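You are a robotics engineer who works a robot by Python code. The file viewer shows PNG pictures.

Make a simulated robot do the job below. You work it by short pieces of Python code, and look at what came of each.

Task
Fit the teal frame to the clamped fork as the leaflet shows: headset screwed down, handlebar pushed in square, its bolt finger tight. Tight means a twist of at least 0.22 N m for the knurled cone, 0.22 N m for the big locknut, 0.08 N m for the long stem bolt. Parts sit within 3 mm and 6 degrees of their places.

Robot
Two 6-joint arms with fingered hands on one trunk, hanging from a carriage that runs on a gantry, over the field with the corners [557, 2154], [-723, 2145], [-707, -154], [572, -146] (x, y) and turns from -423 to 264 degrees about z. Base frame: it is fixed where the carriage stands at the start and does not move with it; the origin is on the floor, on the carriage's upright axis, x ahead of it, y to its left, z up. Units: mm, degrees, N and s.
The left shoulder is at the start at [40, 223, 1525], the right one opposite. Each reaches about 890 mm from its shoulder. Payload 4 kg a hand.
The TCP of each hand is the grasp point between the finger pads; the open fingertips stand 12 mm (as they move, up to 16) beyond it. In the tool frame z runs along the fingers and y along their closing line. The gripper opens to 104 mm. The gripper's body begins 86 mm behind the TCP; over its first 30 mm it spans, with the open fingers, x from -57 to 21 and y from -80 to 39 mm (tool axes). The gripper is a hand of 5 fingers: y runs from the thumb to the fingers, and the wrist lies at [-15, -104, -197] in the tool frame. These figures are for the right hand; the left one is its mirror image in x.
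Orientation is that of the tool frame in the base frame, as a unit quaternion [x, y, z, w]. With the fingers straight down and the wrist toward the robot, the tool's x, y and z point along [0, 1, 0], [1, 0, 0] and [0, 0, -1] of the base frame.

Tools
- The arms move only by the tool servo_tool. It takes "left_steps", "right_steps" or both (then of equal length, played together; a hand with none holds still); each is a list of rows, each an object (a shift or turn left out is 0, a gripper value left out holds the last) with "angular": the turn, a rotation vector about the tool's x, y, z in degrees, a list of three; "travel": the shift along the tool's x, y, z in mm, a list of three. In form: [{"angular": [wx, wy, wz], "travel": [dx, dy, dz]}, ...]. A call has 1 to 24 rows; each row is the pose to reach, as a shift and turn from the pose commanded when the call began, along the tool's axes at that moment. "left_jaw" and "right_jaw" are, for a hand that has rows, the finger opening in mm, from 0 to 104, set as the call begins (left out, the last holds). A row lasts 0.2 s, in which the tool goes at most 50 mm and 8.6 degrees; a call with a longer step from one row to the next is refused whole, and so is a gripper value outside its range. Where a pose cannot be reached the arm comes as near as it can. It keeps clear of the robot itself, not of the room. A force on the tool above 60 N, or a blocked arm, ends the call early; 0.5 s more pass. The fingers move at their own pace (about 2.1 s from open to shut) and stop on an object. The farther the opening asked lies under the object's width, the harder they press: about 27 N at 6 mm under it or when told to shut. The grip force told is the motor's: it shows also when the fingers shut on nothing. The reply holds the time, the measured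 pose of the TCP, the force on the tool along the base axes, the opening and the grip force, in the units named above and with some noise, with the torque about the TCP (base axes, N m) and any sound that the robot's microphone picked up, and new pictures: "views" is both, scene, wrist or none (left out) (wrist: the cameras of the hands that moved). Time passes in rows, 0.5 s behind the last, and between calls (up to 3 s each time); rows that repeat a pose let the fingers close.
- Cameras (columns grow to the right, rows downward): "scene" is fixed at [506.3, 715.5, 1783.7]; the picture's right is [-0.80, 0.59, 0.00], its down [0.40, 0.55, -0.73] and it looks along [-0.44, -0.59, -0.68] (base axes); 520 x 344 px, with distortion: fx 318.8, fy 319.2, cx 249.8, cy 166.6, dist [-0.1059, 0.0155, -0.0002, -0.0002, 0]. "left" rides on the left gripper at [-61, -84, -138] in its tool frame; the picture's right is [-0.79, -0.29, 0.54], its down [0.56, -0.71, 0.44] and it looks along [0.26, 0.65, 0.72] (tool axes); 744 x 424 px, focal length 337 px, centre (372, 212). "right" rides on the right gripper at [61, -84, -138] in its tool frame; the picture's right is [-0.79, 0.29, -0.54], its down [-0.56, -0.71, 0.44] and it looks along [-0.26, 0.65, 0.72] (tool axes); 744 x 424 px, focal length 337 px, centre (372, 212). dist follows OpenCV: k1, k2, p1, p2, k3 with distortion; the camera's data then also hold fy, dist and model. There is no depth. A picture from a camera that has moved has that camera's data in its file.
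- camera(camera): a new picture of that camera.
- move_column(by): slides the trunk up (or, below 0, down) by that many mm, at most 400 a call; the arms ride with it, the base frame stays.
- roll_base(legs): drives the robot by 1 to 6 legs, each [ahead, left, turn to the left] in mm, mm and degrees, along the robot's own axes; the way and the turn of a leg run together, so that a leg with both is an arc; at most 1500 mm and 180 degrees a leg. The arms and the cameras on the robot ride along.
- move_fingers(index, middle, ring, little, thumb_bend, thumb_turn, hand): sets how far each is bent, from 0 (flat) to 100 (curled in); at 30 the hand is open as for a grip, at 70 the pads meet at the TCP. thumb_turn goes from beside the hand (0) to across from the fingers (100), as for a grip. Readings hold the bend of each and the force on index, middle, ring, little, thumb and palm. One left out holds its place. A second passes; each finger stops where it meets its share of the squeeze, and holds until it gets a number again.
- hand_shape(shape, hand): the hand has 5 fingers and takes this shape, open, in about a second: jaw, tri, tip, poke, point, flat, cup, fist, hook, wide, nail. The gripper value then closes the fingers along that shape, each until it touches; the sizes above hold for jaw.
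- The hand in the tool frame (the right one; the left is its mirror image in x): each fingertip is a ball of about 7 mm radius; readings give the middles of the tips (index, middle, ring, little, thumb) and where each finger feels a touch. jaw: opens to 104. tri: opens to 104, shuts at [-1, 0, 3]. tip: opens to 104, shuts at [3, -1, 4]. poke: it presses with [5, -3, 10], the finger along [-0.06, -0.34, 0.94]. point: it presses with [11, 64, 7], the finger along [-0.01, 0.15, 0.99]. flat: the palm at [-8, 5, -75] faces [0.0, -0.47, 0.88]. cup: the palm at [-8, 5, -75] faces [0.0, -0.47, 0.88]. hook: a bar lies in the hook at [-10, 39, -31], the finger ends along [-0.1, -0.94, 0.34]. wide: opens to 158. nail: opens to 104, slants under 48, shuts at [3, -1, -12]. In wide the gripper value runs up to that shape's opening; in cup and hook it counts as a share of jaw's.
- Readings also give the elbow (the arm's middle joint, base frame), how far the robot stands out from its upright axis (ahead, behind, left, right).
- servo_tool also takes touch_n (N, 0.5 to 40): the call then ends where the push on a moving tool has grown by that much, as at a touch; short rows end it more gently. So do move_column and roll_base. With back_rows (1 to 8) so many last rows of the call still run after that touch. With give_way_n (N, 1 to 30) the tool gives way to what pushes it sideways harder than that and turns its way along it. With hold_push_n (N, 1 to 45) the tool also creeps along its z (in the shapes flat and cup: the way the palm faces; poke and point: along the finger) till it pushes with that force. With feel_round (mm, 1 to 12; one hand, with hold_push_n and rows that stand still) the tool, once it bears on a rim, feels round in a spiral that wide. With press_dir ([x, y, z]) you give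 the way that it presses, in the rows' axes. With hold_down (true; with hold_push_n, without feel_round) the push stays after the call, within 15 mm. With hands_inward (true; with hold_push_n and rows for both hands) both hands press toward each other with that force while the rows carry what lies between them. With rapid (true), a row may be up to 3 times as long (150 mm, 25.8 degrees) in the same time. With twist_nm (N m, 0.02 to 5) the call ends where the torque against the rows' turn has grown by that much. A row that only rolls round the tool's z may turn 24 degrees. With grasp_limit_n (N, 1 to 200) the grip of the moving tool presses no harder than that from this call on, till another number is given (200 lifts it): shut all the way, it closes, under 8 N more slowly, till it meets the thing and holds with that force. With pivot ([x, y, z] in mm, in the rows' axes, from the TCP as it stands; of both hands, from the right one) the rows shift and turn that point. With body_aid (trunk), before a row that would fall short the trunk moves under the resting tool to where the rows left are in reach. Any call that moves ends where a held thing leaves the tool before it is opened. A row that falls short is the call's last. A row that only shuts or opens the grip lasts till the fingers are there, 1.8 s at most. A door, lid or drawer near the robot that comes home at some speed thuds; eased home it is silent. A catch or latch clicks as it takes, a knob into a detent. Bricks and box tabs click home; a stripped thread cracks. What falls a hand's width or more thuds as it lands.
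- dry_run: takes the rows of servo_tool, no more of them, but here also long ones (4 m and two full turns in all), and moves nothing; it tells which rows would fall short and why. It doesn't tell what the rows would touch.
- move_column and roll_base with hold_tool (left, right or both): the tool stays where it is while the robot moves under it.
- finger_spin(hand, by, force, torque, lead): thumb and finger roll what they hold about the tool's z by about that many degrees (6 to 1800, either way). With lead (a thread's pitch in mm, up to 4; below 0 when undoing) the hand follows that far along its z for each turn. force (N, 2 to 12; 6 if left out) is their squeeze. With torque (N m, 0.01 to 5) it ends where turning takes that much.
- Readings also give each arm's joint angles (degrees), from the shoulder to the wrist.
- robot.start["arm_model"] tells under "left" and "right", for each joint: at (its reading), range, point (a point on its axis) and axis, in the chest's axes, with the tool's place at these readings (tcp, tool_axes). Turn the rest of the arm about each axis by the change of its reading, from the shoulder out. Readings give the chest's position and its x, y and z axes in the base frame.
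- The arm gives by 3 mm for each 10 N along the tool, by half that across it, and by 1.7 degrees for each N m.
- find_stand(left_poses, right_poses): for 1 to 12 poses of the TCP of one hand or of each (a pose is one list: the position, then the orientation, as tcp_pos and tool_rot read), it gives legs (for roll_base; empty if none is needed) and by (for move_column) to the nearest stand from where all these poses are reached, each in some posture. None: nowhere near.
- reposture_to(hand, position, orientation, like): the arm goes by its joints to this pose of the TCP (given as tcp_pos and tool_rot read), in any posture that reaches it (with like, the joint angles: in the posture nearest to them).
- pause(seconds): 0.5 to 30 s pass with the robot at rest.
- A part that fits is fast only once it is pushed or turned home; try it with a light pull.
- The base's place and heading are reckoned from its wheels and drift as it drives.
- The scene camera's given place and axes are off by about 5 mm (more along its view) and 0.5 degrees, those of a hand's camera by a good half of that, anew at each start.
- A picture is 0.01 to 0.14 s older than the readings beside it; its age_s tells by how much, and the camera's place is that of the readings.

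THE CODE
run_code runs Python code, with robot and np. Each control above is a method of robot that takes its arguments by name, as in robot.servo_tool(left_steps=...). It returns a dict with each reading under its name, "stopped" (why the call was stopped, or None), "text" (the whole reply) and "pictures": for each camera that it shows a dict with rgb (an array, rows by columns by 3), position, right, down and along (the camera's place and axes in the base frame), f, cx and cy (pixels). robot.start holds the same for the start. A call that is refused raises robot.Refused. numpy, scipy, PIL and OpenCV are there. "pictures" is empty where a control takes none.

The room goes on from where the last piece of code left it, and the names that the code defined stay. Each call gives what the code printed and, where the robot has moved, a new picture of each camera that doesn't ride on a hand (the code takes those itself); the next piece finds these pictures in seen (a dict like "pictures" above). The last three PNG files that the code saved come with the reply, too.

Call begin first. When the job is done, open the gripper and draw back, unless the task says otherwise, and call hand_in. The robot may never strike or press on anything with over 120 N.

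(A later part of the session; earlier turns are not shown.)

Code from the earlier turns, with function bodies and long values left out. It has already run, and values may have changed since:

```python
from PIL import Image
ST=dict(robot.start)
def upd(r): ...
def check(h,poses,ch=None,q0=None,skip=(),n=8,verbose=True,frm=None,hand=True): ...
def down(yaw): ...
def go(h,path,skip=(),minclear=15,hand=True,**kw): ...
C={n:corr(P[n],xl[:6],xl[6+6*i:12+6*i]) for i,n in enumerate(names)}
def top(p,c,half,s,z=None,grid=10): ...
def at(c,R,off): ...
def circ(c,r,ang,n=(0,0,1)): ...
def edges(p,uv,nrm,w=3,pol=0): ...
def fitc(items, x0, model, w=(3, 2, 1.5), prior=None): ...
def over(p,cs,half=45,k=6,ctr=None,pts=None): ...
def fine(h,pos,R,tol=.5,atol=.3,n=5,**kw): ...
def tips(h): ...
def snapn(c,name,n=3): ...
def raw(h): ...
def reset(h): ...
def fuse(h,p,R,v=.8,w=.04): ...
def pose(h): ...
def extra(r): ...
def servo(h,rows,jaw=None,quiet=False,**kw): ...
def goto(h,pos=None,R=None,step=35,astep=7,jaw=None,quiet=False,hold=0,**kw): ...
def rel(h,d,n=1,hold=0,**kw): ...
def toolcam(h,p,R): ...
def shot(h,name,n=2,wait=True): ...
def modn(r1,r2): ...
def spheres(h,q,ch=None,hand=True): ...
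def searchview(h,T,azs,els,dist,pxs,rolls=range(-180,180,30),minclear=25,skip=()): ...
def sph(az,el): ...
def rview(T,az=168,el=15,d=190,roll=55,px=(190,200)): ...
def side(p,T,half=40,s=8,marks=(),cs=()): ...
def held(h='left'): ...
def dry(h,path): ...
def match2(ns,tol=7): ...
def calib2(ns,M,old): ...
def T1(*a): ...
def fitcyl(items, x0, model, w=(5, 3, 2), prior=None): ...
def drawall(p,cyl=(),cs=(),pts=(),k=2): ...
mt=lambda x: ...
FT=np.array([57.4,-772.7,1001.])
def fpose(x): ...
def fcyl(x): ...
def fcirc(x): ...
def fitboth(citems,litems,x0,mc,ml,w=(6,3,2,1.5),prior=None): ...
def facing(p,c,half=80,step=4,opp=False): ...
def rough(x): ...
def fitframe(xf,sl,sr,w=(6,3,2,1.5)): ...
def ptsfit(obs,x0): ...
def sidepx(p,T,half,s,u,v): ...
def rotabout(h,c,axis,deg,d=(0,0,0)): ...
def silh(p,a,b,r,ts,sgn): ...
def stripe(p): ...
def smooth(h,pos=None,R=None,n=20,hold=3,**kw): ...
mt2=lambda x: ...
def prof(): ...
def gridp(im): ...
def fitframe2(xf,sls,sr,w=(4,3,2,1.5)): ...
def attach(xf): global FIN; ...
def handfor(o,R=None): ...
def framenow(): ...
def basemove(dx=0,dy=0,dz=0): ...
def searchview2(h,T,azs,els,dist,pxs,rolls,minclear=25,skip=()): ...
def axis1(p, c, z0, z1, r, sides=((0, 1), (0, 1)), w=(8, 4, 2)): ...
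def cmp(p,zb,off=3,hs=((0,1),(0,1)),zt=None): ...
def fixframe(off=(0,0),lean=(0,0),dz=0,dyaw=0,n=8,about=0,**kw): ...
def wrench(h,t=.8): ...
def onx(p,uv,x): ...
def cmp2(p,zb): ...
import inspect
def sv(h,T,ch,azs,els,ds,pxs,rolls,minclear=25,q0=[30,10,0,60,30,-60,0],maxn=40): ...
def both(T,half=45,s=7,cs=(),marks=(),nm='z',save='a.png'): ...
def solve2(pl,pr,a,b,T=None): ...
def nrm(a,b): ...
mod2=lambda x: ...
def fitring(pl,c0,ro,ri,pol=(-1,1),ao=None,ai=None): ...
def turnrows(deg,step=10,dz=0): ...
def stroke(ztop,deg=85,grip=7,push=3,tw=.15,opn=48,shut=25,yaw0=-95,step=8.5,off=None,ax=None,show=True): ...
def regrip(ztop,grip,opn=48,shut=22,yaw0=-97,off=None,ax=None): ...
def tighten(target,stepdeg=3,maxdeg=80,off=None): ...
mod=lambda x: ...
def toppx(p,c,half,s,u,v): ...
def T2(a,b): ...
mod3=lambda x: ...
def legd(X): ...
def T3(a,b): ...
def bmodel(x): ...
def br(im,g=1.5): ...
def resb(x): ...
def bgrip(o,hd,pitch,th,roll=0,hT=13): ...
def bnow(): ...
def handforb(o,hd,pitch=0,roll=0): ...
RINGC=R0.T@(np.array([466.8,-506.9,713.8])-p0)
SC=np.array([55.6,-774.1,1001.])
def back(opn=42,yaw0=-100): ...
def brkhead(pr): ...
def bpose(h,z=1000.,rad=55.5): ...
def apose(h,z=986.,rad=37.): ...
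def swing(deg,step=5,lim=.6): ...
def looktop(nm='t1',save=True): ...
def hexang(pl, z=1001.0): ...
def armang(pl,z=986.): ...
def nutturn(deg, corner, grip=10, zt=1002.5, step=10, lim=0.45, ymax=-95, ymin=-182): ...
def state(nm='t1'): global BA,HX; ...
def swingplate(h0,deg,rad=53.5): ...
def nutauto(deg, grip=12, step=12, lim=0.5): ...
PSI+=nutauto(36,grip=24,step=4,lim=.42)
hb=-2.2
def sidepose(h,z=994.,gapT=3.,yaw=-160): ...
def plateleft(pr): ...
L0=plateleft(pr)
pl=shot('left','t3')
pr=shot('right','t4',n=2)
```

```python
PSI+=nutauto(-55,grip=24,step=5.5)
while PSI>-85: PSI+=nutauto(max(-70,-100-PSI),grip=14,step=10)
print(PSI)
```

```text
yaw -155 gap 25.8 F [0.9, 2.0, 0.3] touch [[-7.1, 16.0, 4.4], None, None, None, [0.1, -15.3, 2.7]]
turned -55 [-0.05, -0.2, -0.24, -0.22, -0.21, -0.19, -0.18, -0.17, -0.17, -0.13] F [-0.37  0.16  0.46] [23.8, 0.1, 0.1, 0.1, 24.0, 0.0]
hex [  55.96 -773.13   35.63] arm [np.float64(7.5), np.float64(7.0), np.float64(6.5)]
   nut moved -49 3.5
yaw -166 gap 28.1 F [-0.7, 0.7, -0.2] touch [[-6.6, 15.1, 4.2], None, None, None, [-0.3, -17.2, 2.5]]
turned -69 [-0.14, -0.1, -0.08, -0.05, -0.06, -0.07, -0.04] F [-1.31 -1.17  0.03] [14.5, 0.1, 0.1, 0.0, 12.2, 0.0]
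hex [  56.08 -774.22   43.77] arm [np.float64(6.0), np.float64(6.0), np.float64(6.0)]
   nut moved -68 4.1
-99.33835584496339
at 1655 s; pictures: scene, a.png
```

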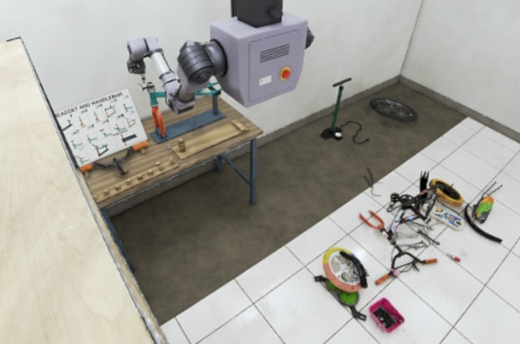

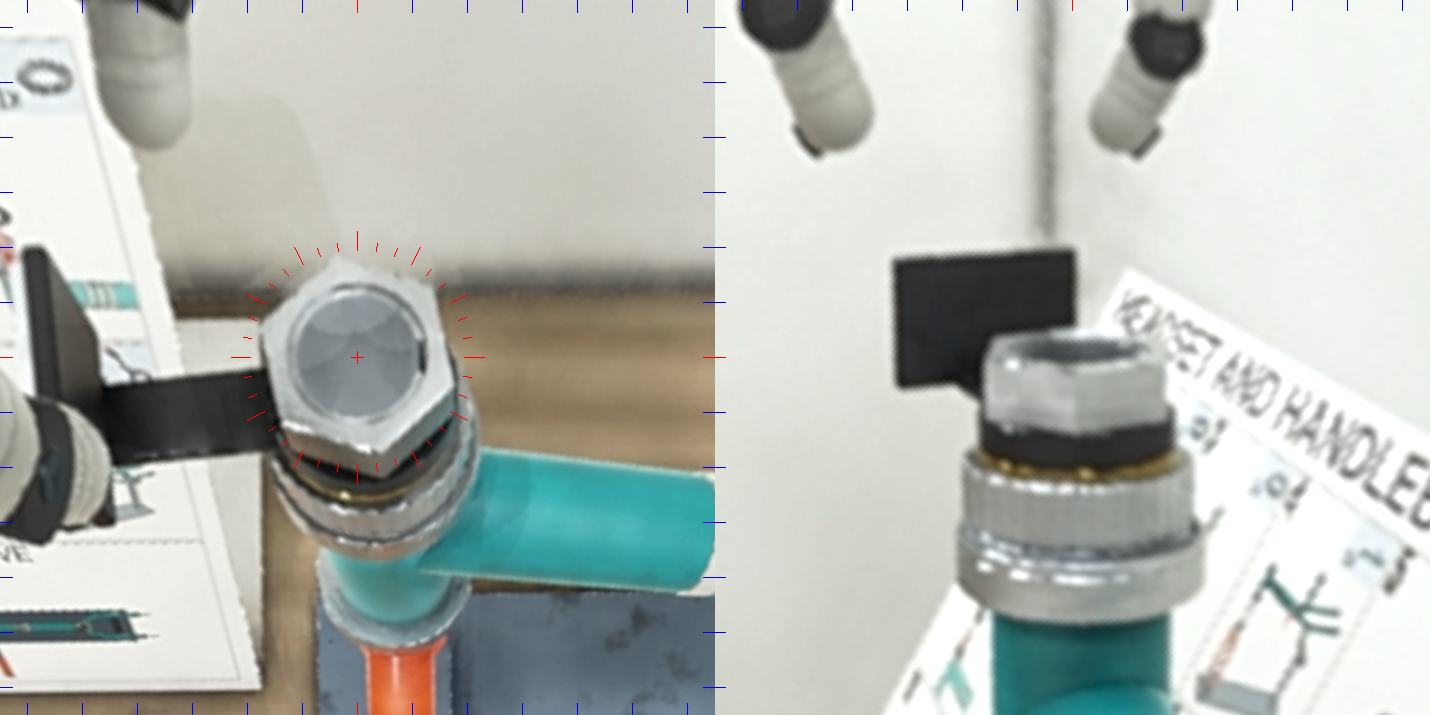

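```python
NUTC=RINGC.copy();CONEC=np.array([-4.4,-0.9,0.])
def coneturn(maxdeg=36,target=.47,y0=-95,grip=26):
    r=goto('left',*at([SC[0],SC[1],1035],down(y0),CONEC),step=25,jaw=50,quiet=True)
    r=goto('left',*at([SC[0],SC[1],980.3],down(y0),CONEC),step=5,touch_n=2.5,hold=1,quiet=True)
    if r['stopped']: return
    r=rel('left',[0,0,0],n=1,hold=3,jaw=25,grasp_limit_n=grip);print(r.get('left_touch'))
    pl,pr=both(FT+[0,0,-18],half=40,s=9,nm='t5')
    tighten(target,3,maxdeg,off=CONEC)
    r=servo('left',turnrows(-5,2.5),pivot=CONEC.tolist(),quiet=True)
    r=rel('left',[0,0,0],n=1,hold=2,jaw=48,quiet=True)
    r=rel('left',[0,0,55],n=6,touch_n=4,quiet=True)
coneturn()
```

```text
t 1660.4 stopped: None
  left [63.1, -777.0, 980.2] [0.999, -0.04, -0.001, -0.002] F [2.8, 2.2, 0.3] T [-0.03, -0.03, 0.09] gap 32.2 gf 26.5 ff [22.7, 0.0, 0.0, 0.1, 24.0, 0.0] J [33.2, -7.6, 0.0, 85.1, -4.9, -81.6, -3.5]
   est [  61.04 -775.89  980.5 ]
[[-8.5, 18.7, 3.9], None, None, None, [0.0, -22.0, 2.7]]
deg 36 [0.19, 0.25, 0.32, 0.22, 0.28, 0.35, 0.38, 0.41, 0.39, 0.4, 0.39, 0.38] F [ 0.81 -0.51  0.34] ff [25.0, 0.0, 0.1, 0.0, 24.8, 0.0] [[-6.5, 20.2, 4.2], None, None, None, [-0.3, -22.2, 3.1]] 31.5
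at 1681 s; pictures: scene, a.png
```

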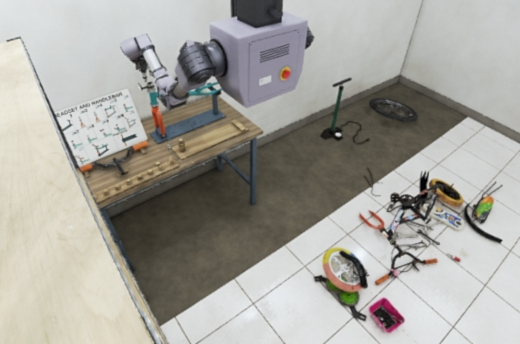

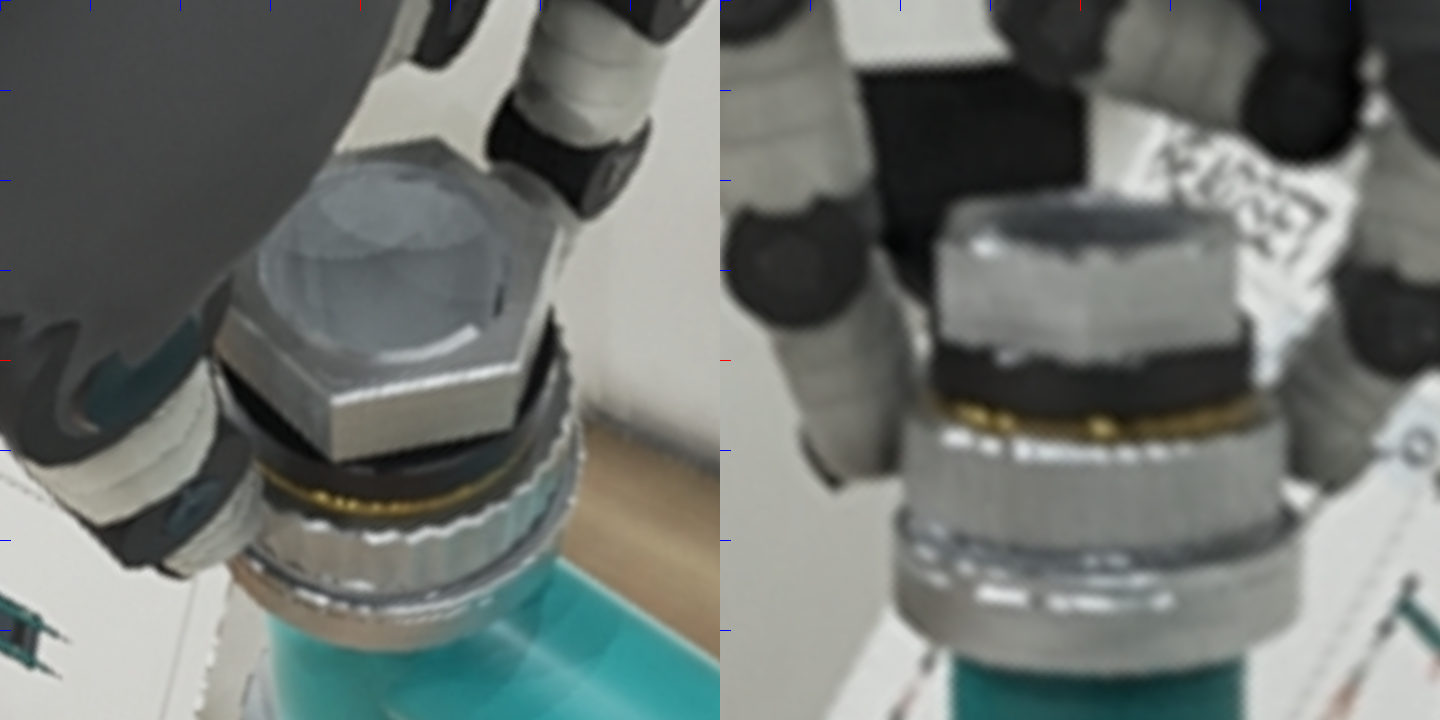

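```python
coneturn(maxdeg=36,target=.47);state();print(brkhead(C['t1r']))
```

```text
t 1686.8 stopped: None
  left [59.8, -774.7, 978.9] [0.999, -0.042, -0.001, 0.0] F [-0.7, 1.3, -0.1] T [0.0, -0.05, 0.09] gap 32.1 gf 26.1 ff [24.9, 0.1, 0.0, 0.0, 25.8, 0.0] J [32.8, -7.9, 0.0, 85.5, -4.9, -81.4, -3.8]
   est [  60.45 -775.27  979.84]
[[-7.0, 19.5, 3.7], None, None, None, [1.0, -20.4, 2.6]]
deg 15 [0.22, 0.32, 0.41, 0.44, 0.47] F [0.48 2.49 0.58] ff [24.3, 0.1, 0.1, 0.0, 26.3, 0.0] [[-6.5, 20.2, 3.9], None, None, None, [1.2, -22.4, 3.4]] 31.6
hex [  55.08 -774.91   44.07] arm [np.float64(-5.5), np.float64(-6.0), np.float64(-5.5)]
(np.int64(143), np.int64(1154), np.float64(-5.6))
at 1699 s; pictures: scene, a.png
```

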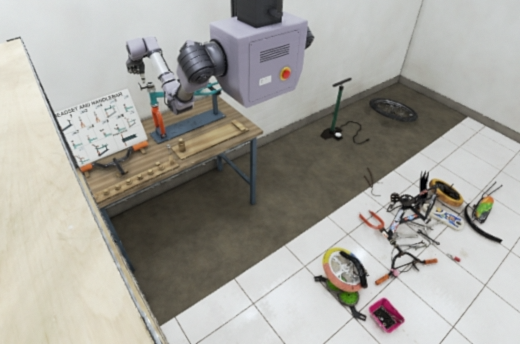

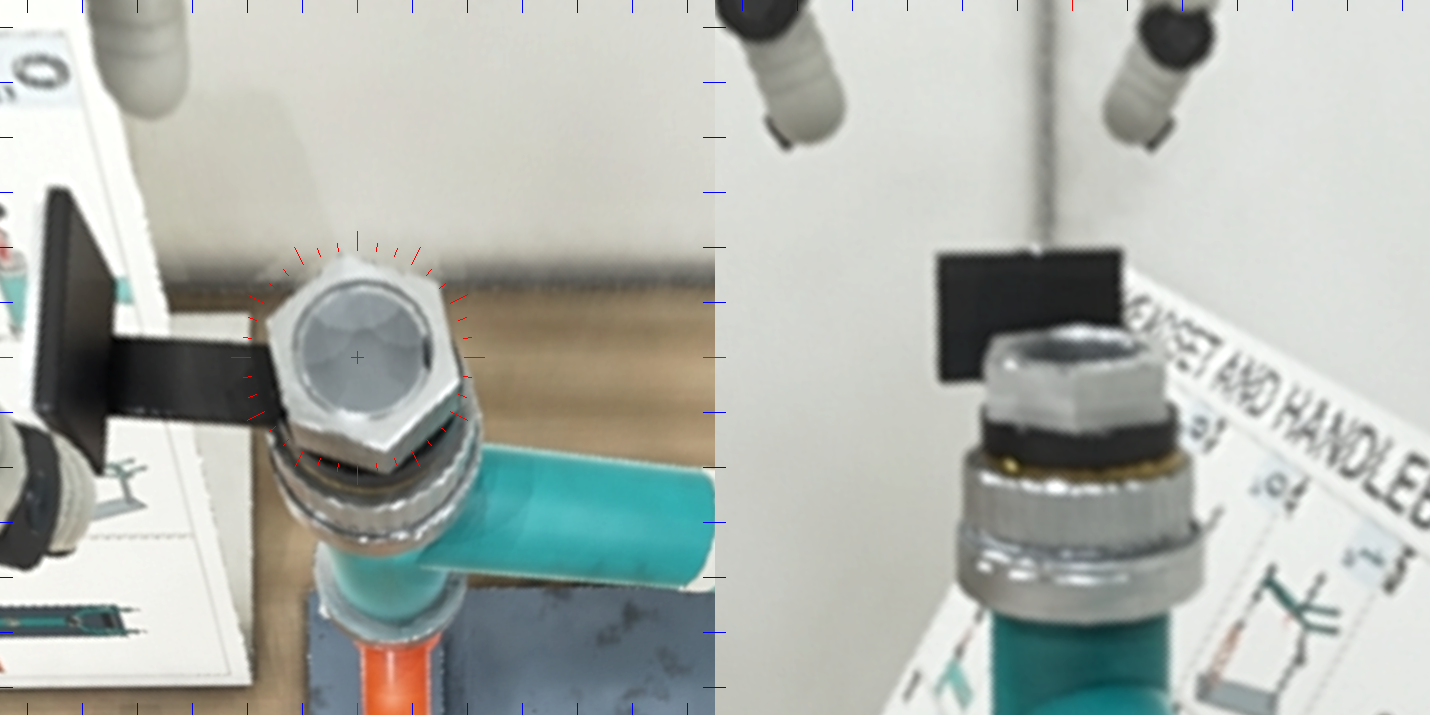

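```python
swingplate(-5,15.5);state();print(brkhead(C['t1r']))
PSI+=nutauto(62,grip=16,step=6.2);print(PSI)
PSI+=nutauto(45,grip=24,step=5);print(PSI)
```

```text
t 1705.6 stopped: None
  left [111.7, -764.2, 1003.4] [0.987, 0.16, -0.002, 0.01] F [-0.5, 0.0, 0.1] T [0.0, -0.02, 0.01] gap 41.7 gf 0.0 ff [0.2, 0.0, 0.0, 0.0, 0.0, 0.1] J [32.2, -6.7, 0.0, 88.6, -17.7, -84.2, 16.1]
   est [ 112.53 -764.09 1003.34]
hex [  55.86 -773.31   41.1 ] arm [np.float64(8.5), np.float64(8.5), np.float64(8.5)]
(np.int64(138), np.int64(1052), np.float64(5.4))
yaw -101 gap 24.5 F [-1.1, 0.9, -0.5] touch [[-7.1, 14.7, 4.1], None, None, None, [0.1, -17.0, 3.2]]
turned 62 [0.04, 0.04, 0.02, 0.04, 0.06, 0.05, 0.06, 0.1, 0.09, 0.09] F [-0.34  1.06 -0.14] [16.1, 0.0, 0.0, 0.0, 15.7, 0.1]
hex [  56.11 -774.79   43.62] arm [np.float64(5.5), np.float64(5.5), np.float64(5.5)]
   nut moved 57 4.6
-41.85525130028004
yaw -98 gap 23.6 F [-0.8, 1.7, -0.4] touch [[-5.4, 15.1, 4.0], None, None, None, [0.3, -16.7, 1.9]]
turned 45 [0.1, 0.1, 0.15, 0.09, 0.15, 0.12, 0.15, 0.17, 0.22] F [-0.81 -0.5  -0.11] [22.0, 0.0, 0.0, 0.0, 21.1, 0.1]
hex [  56.67 -773.46    0.35] arm [np.float64(6.0), np.float64(5.5), np.float64(5.5)]
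   nut moved 43 2.7
1.4161219621202719
at 1754 s; pictures: scene, a.png
```

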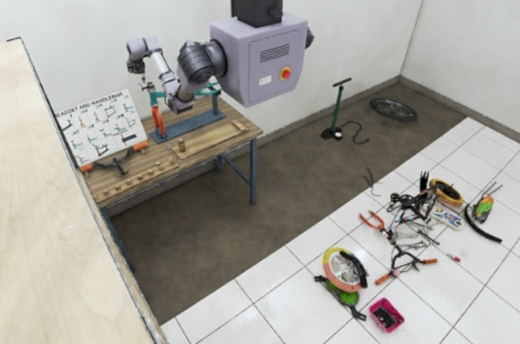

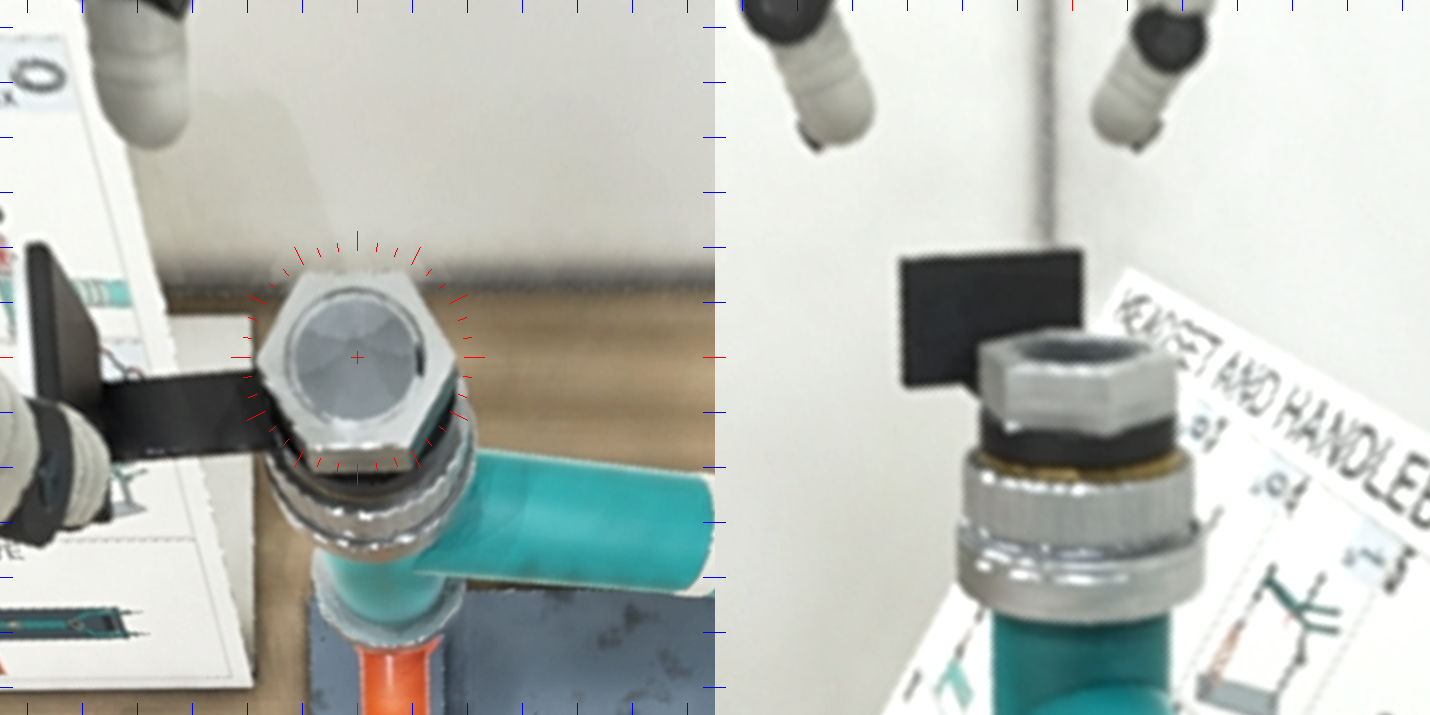

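```python
coneturn(maxdeg=39,target=.56,grip=27);state();print(brkhead(C['t1r']))
```

```text
t 1759.1 stopped: None
  left [60.7, -774.8, 981.5] [0.999, -0.045, 0.003, 0.0] F [0.4, 1.4, -0.7] T [-0.01, 0.03, 0.0] gap 37.7 gf 12.3 ff [9.0, 0.0, 0.0, 0.1, 9.9, 0.1] J [33.0, -7.8, 0.0, 85.6, -4.9, -81.7, -4.1]
   est [  60.74 -775.52  980.92]
[[-6.1, 20.1, 4.0], None, None, None, [-0.8, -21.1, 2.0]]
deg 24 [0.09, 0.25, 0.27, 0.32, 0.35, 0.47, 0.53, 0.64] F [-0.69  0.13  0.05] ff [29.1, 0.1, 0.0, 0.0, 28.7, 0.1] [[-7.8, 21.7, 4.5], None, None, None, [-0.8, -21.3, 3.5]] 33.0
hex [  55.38 -774.31    2.56] arm [np.float64(5.0), np.float64(4.5), np.float64(4.5)]
(np.int64(142), np.int64(1080), np.float64(2.4))
at 1776 s; pictures: scene, a.png
```

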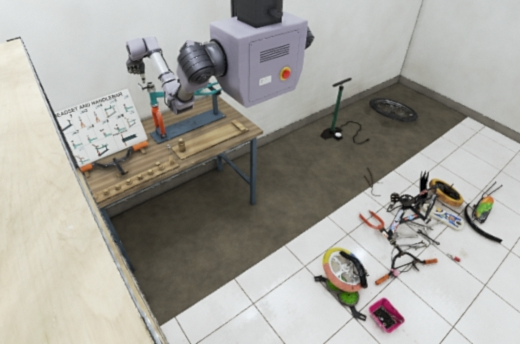

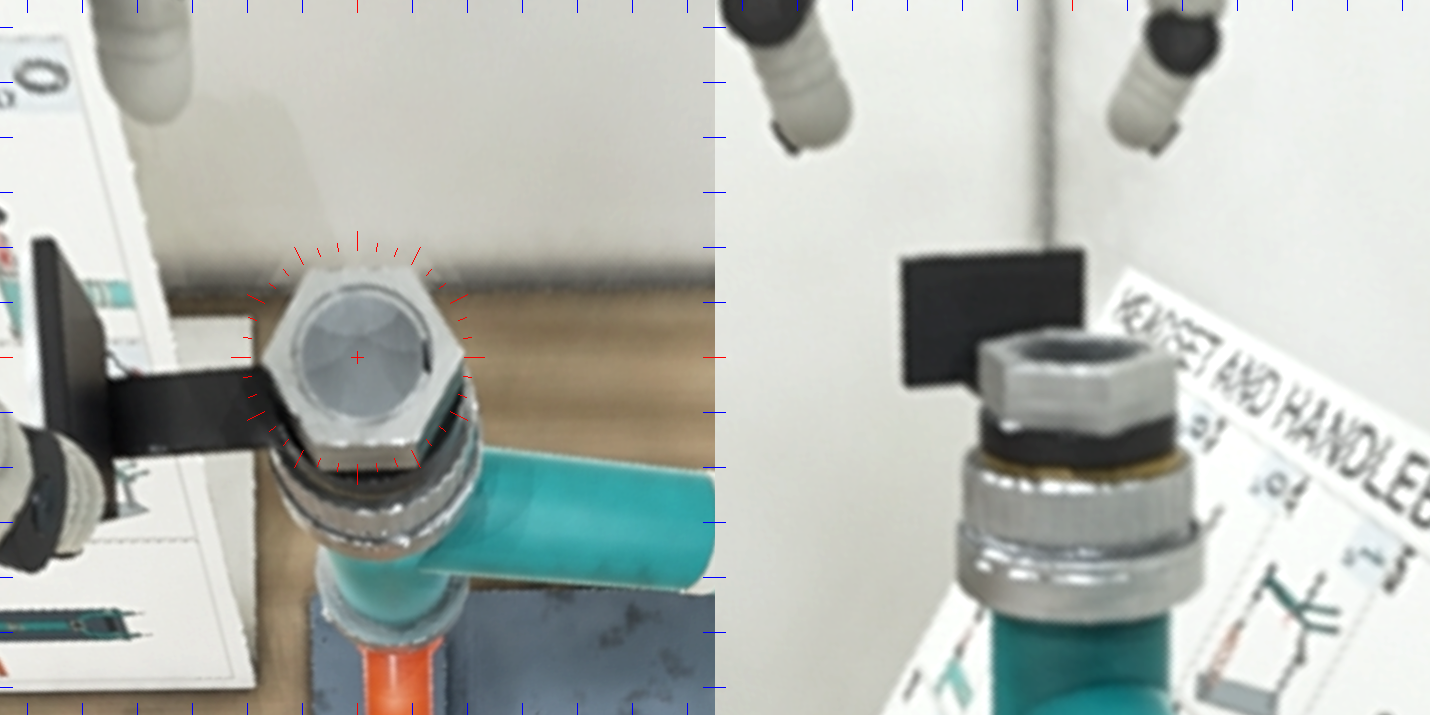

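```python
src=inspect.getsource(nutturn).replace("hold=3,jaw=18","hold=8,jaw=14");exec(src)
PSI+=nutauto(40,grip=26,step=4,lim=.5);print(PSI)
```

```text
yaw -139 gap 24.5 F [1.4, 2.1, 0.5] touch [[-6.0, 14.5, 3.0], None, None, None, [1.1, -16.7, 2.6]]
turned 33 [0.21, 0.21, 0.23, 0.23, 0.24, 0.24, 0.28, 0.3, 0.29] F [3.13 1.17 0.8 ] [22.4, 0.1, 0.1, 0.1, 25.5, 0.0]
hex [  56.24 -773.65   33.48] arm [np.float64(3.0), np.float64(2.5), np.float64(2.5)]
   nut moved 29 0.1
30.493398744028244
at 1799 s; pictures: scene, a.png
```

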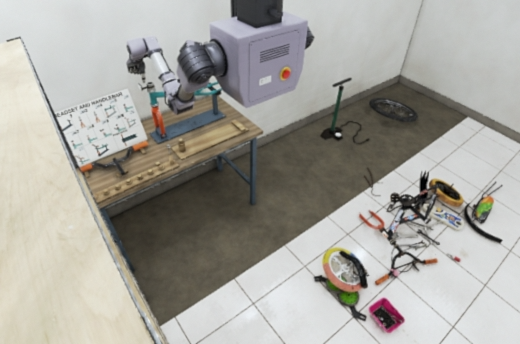

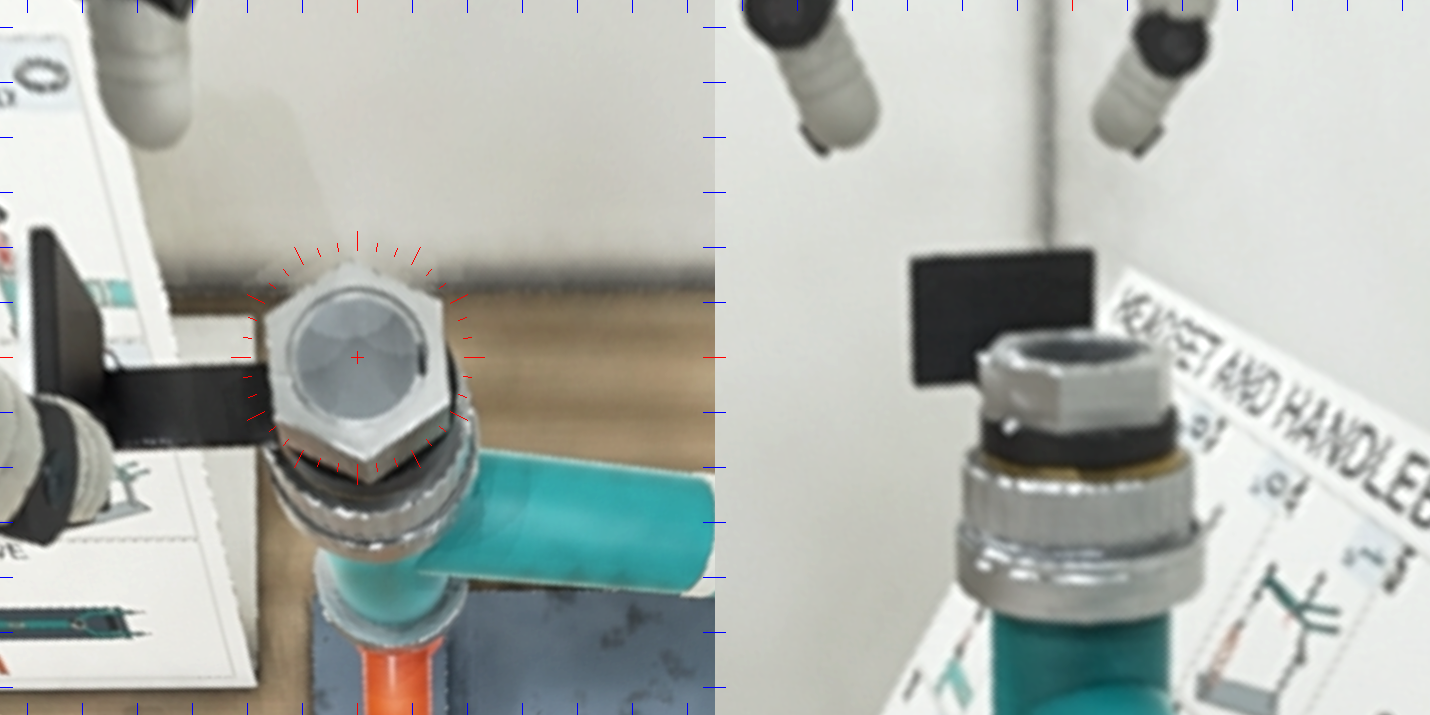

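```python
PSI+=nutauto(60,grip=27,step=4,lim=.49);print(PSI)
```

```text
yaw -109 gap 16.7 F [-3.2, -0.7, 3.2] touch [[-7.2, 15.1, 4.7], None, None, None, [3.2, -16.3, 3.4]]
turned 60 [0.04, 0.05, 0.1, 0.03, 0.04, 0.0, 0.02, 0.11, 0.16, 0.04, 0.06, 0.02, 0.06, 0.08, 0.06] F [-0.68  0.85  8.18] [11.0, 0.0, 0.0, 0.0, 11.0, 0.0]
hex [  56.11 -773.48   33.5 ] arm [np.float64(-32.0), np.float64(-32.0), np.float64(-32.0)]
   nut moved 60 12.7
90.47865729317397
at 1835 s; pictures: scene, a.png
```

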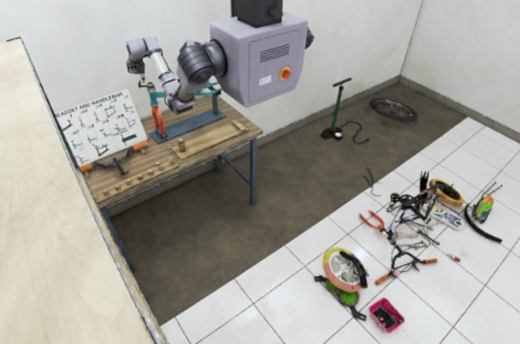

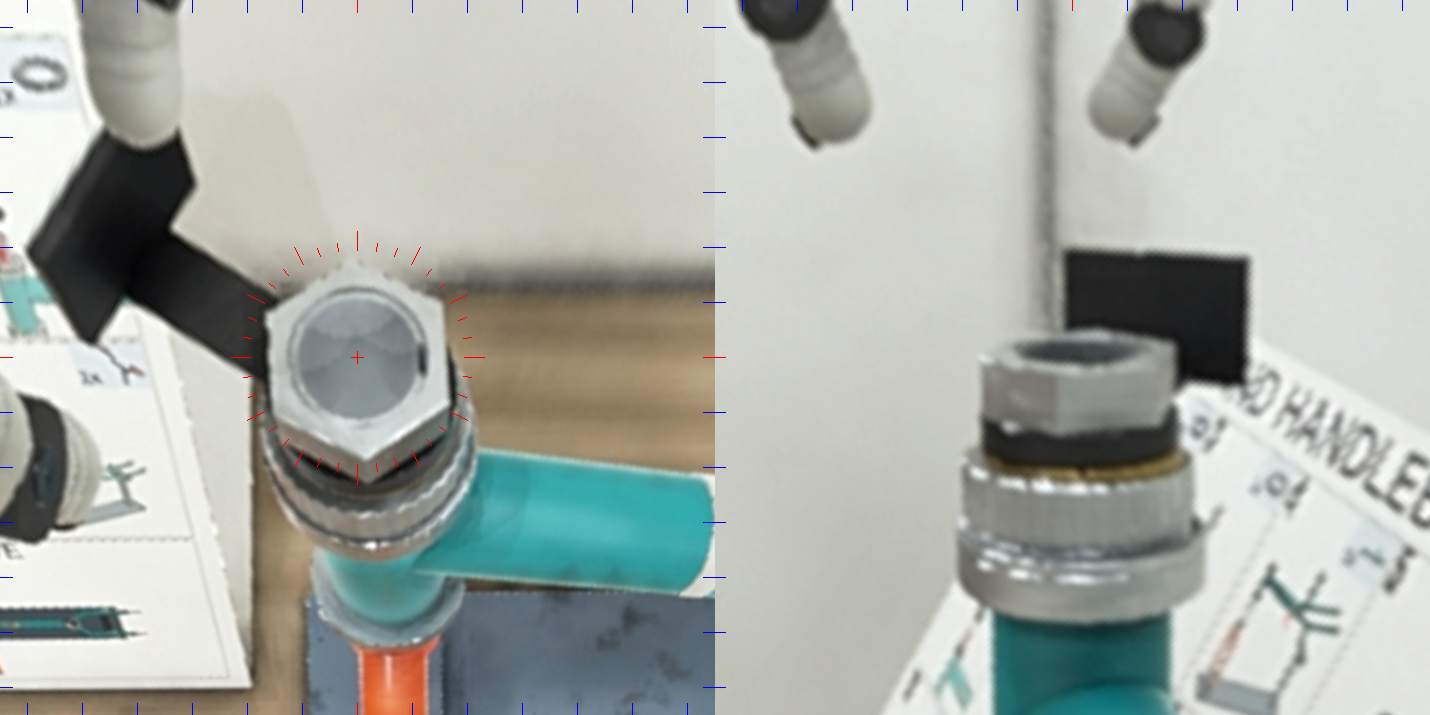

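```python
print(ST.get('heard'))
Image.fromarray(br(np.hstack([side(C[k],FT+[0,0,-12],28,13) for k in ('t4','t1r')]),1.2)).save('a.png')
Image.fromarray(br(side(C['t1'],SC+[0,0,-8],35,12),1.1)).save('b.png')
```

```text
snap
at 1835 s; pictures: a.png, b.png
```

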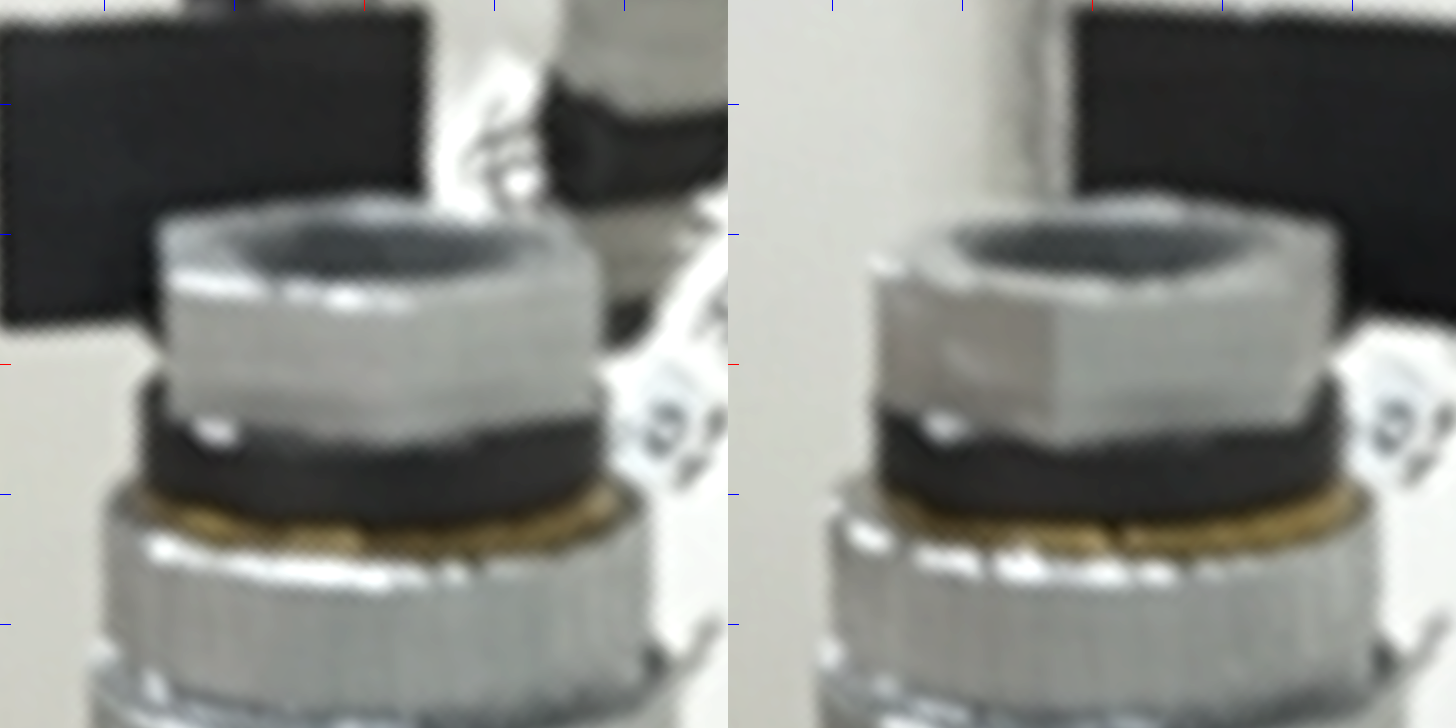

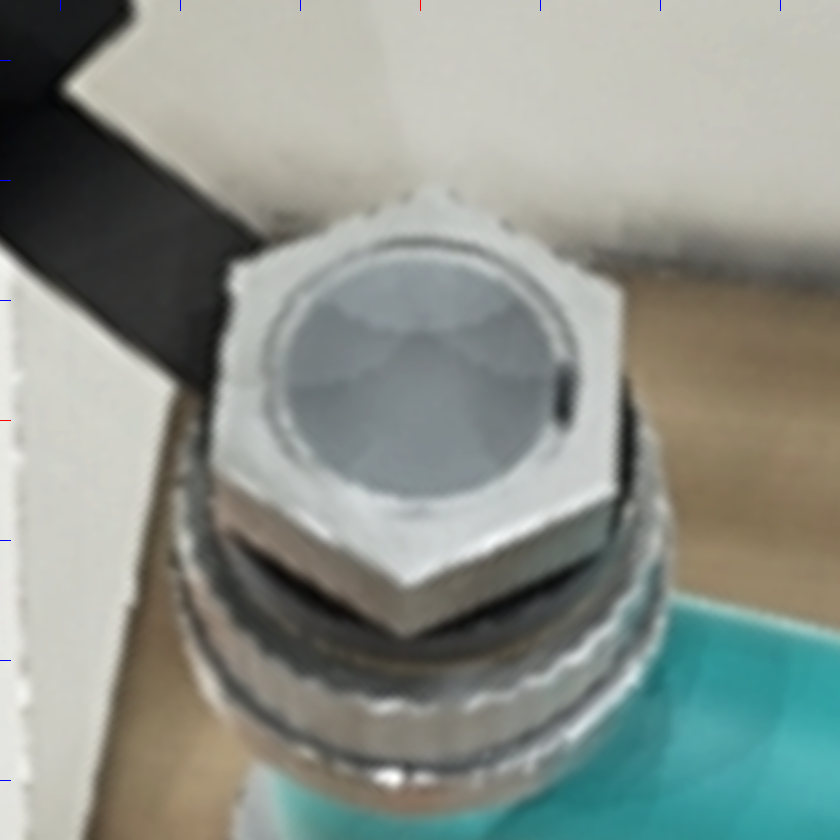

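```python
src=src.replace("hold=8,jaw=14","hold=6,jaw=20").replace("    pv=RINGC+[0,0,5.];log","    if r['left_finger_gap']<22.5:\n        r=rel('left',[0,0,0],n=1,hold=3,jaw=40,quiet=True);r=rel('left',[0,0,32],n=4,quiet=True);print('too deep');return\n    pv=RINGC+[0,0,5.];log");exec(src)
_upd=upd
def upd(r):
    if 'heard' in r: print('HEARD',r['heard'])
    return _upd(r)
PSI=0
PSI+=nutauto(-60,grip=20,step=6)
while PSI>-115: PSI+=nutauto(max(-70,-130-PSI),grip=14,step=10)
print(PSI)
```

```text
yaw -169 gap 19.7 F [-0.7, -0.8, 2.4] touch [[-7.1, 15.0, 3.9], None, None, None, [-0.2, -16.3, 3.4]]
too deep
hex [  56.86 -773.27   32.28] arm [np.float64(-30.5), np.float64(-31.0), np.float64(-31.0)]
   nut moved -59 12.7
yaw -170 gap 27.2 F [0.1, 0.0, -0.2] touch [[-6.4, 15.3, 4.3], None, None, None, [0.5, -16.1, 2.8]]
turned -70 [-0.17, -0.32, -0.5, -0.15, -0.24, -0.06, -0.2] F [ 6.46 -6.89 -0.16] [12.4, 0.0, 0.1, 0.1, 15.0, 0.0]
hex [  55.53 -773.22   38.36] arm [np.float64(-27.5), np.float64(-28.0), np.float64(-28.0)]
   nut moved -66 12.7
-124.85972144541176
at 1869 s; pictures: scene, a.png
```

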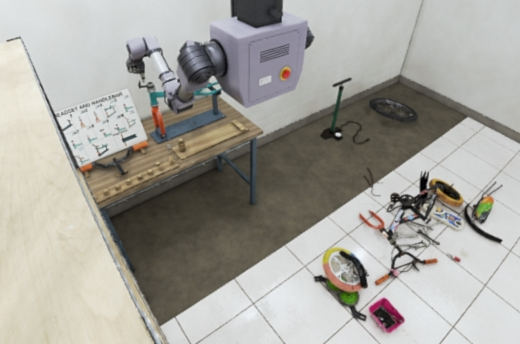

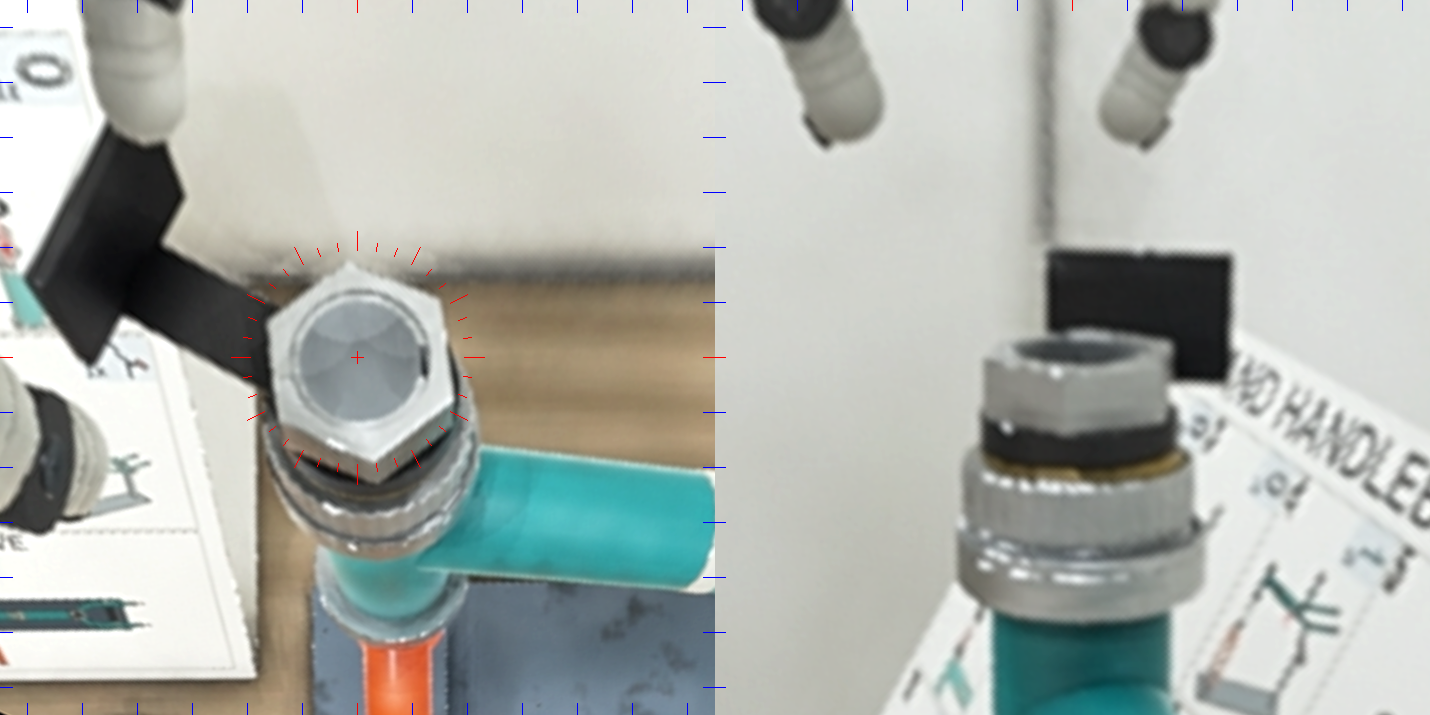

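```python
VTAB=at(SC+[0,-6,24],down(-178),RINGC)
def looktab(nm='tab'):
    r=goto('left',*at(SC+[0,0,42],down(-150),RINGC),step=25,quiet=True,jaw=56)
    r=goto('left',*VTAB,step=15,quiet=True,hold=1)
    pl=shot('left',nm,n=4)
    return np.hstack([br(top(pl,[SC[0]-8,SC[1],982.5],16,22,grid=0),1.4),br(side(pl,[SC[0]-8,SC[1],985],16,22),1.4)])
im=looktab()
ref=C['w17l'];imr=np.hstack([br(top(ref,[SC[0]-8,SC[1],982.5],16,22,grid=0),1.4),br(side(ref,[SC[0]-8,SC[1],985],16,22),1.4)])
Image.fromarray(np.vstack([im,imr])).save('a.png')
```

```text
at 1873 s; pictures: scene, a.png
```

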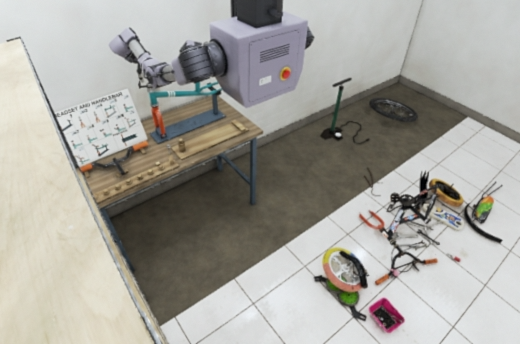

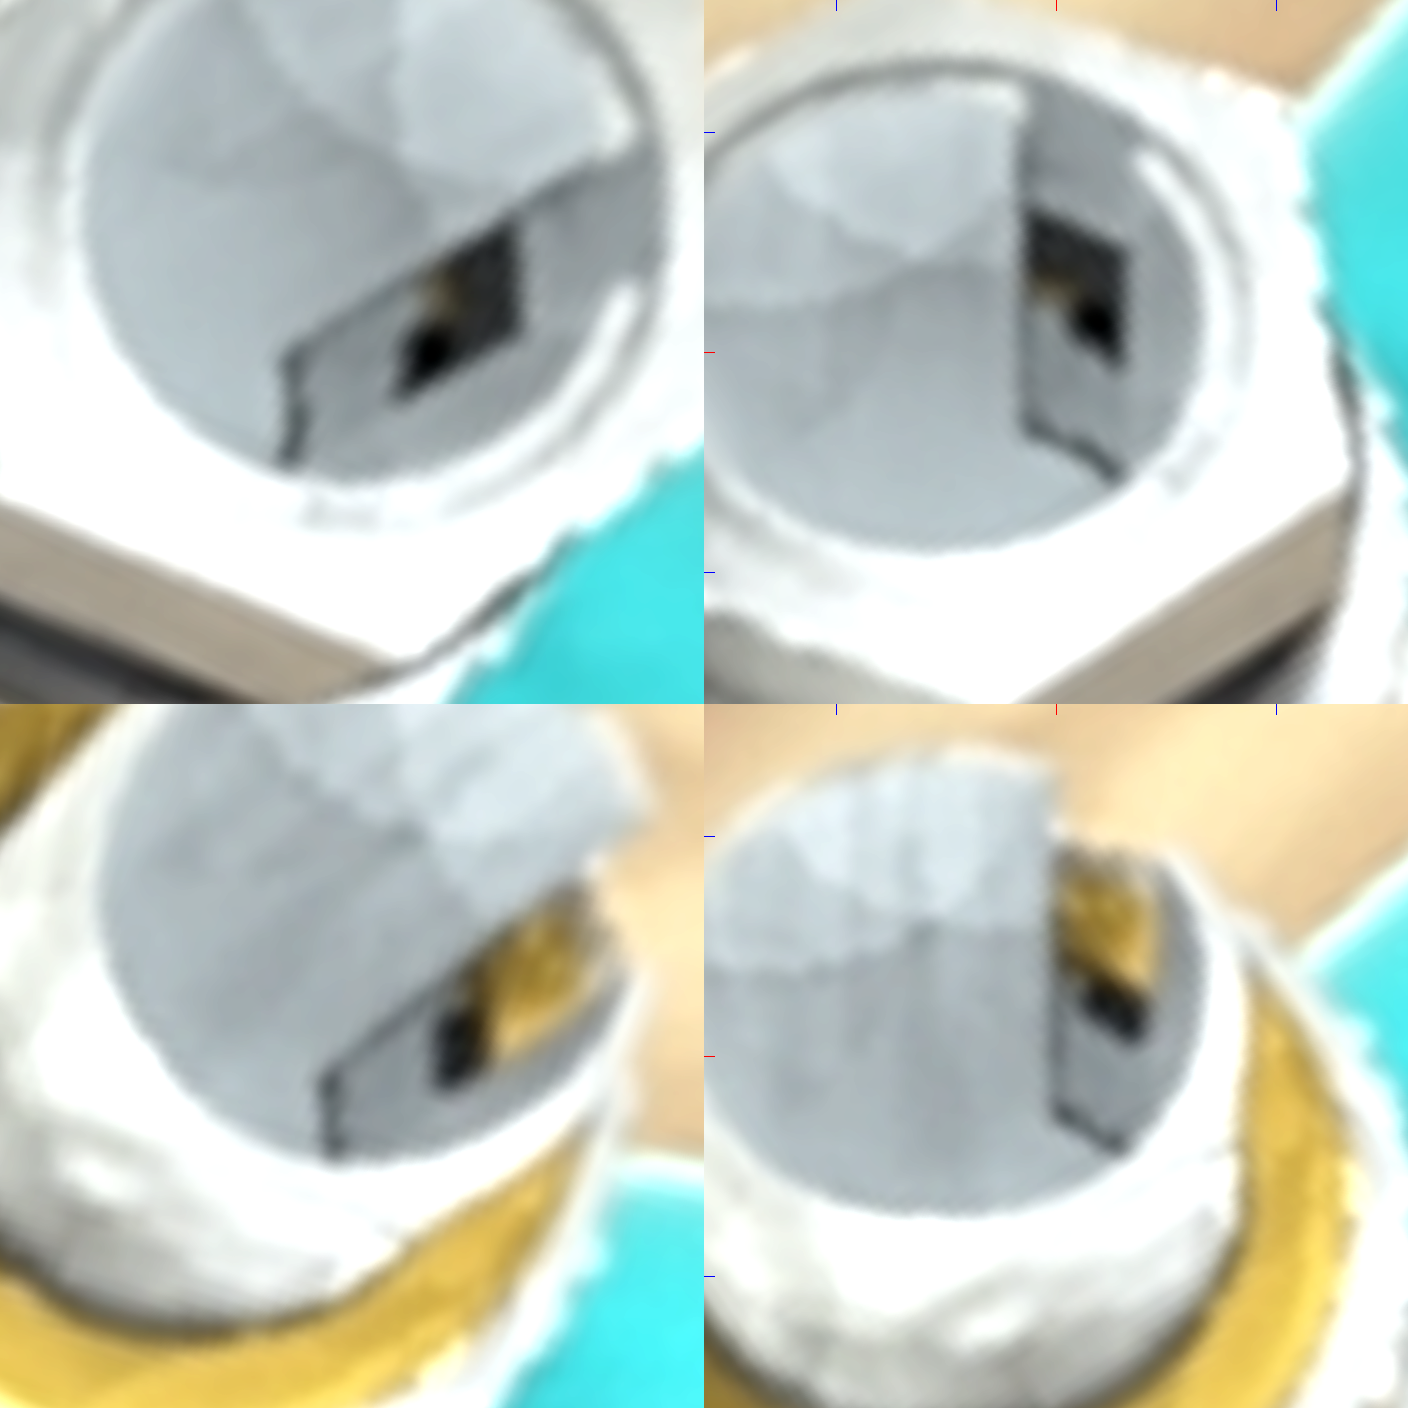

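```python
hb=-28.5
r=goto('left',*at(SC+[0,0,45],down(-160),RINGC),step=25,quiet=True,jaw=40)
for yw in (-165,-160,-150): check('left',[sidepose(hb,1045,6,yw),sidepose(hb,994,6,yw)],skip=('brk',))
```

```text
check left err 9.0 margin 14 dq 37 clear (34, 'fork', 'f0') q [ 72.   9.   0.  18.  39. -85. -85.]
check left err 0.0 margin 14 dq 21 clear (34, 'fork', 'f0') q [ 70.   9.   0.  23.  39. -85. -79.]
check left err 0.0 margin 15 dq 9 clear (33, 'fork', 'f0') q [ 56.   9.   0.  49.  38. -89. -62.]
at 1874 s; pictures: scene
```

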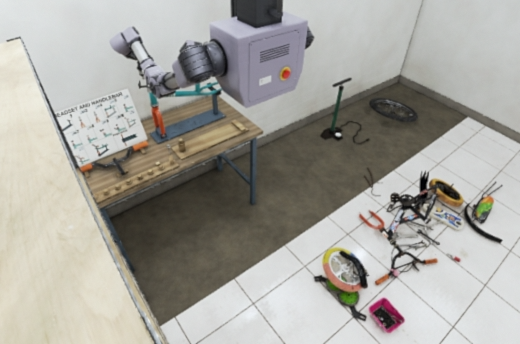

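```python
YW=-157
r=go('left',[sidepose(hb,1045,6,YW),sidepose(hb,1020,6,YW)],skip=('brk',),jaw=40,step=25,minclear=10)
r=goto('left',*sidepose(hb,993,6,YW),step=4,touch_n=2,hold=1)
r=goto('left',*sidepose(hb,993,0,YW),step=2,touch_n=1.5,hold=1)
pl=shot('left','t3');pr=shot('right','t4',wait=False)
Image.fromarray(br(np.hstack([side(pl,[95,-805,995],55,6.5),side(pr,FT+[0,-15,-4],55,6.5)]),1.2)).save('a.png')
```

```text
check left err 0.0 margin 14 dq 16 clear (33, 'fork', 'f0') q [ 63.   9.   0.  41.  40. -92. -69.]
t 1876.1 stopped: None
  left [121.5, -827.5, 1015.7] [0.835, -0.551, -0.001, -0.001] F [0.6, 0.1, 1.1] T [0.0, -0.02, 0.02] gap 40.4 gf 0.1 ff [0.0, 0.1, 0.0, 0.0, 0.0, 0.1] J [64.1, 8.9, 0.0, 38.7, 39.3, -91.3, -69.5]
t 1877.9 stopped: None
  left [122.7, -824.9, 987.4] [0.835, -0.55, -0.001, -0.001] F [-0.6, 0.3, -0.5] T [-0.02, -0.03, -0.01] gap 40.4 gf 0.0 ff [0.1, 0.0, 0.1, 0.0, 0.0, 0.1] J [63.8, 9.0, 0.0, 34.1, 39.3, -87.5, -72.6]
   est [ 120.96 -825.2   987.81]
t 1879.0 stopped: None
  left [123.0, -819.5, 987.2] [0.833, -0.554, 0.0, -0.002] F [-0.3, -0.3, 0.2] T [0.0, 0.0, 0.01] gap 41.0 gf 0.0 ff [0.8, 0.1, 0.1, 0.0, 0.1, 0.0] J [61.6, 9.2, 0.0, 38.7, 39.8, -89.5, -71.5]
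   est [ 123.01 -819.92  987.79]
at 1880 s; pictures: scene, a.png
```

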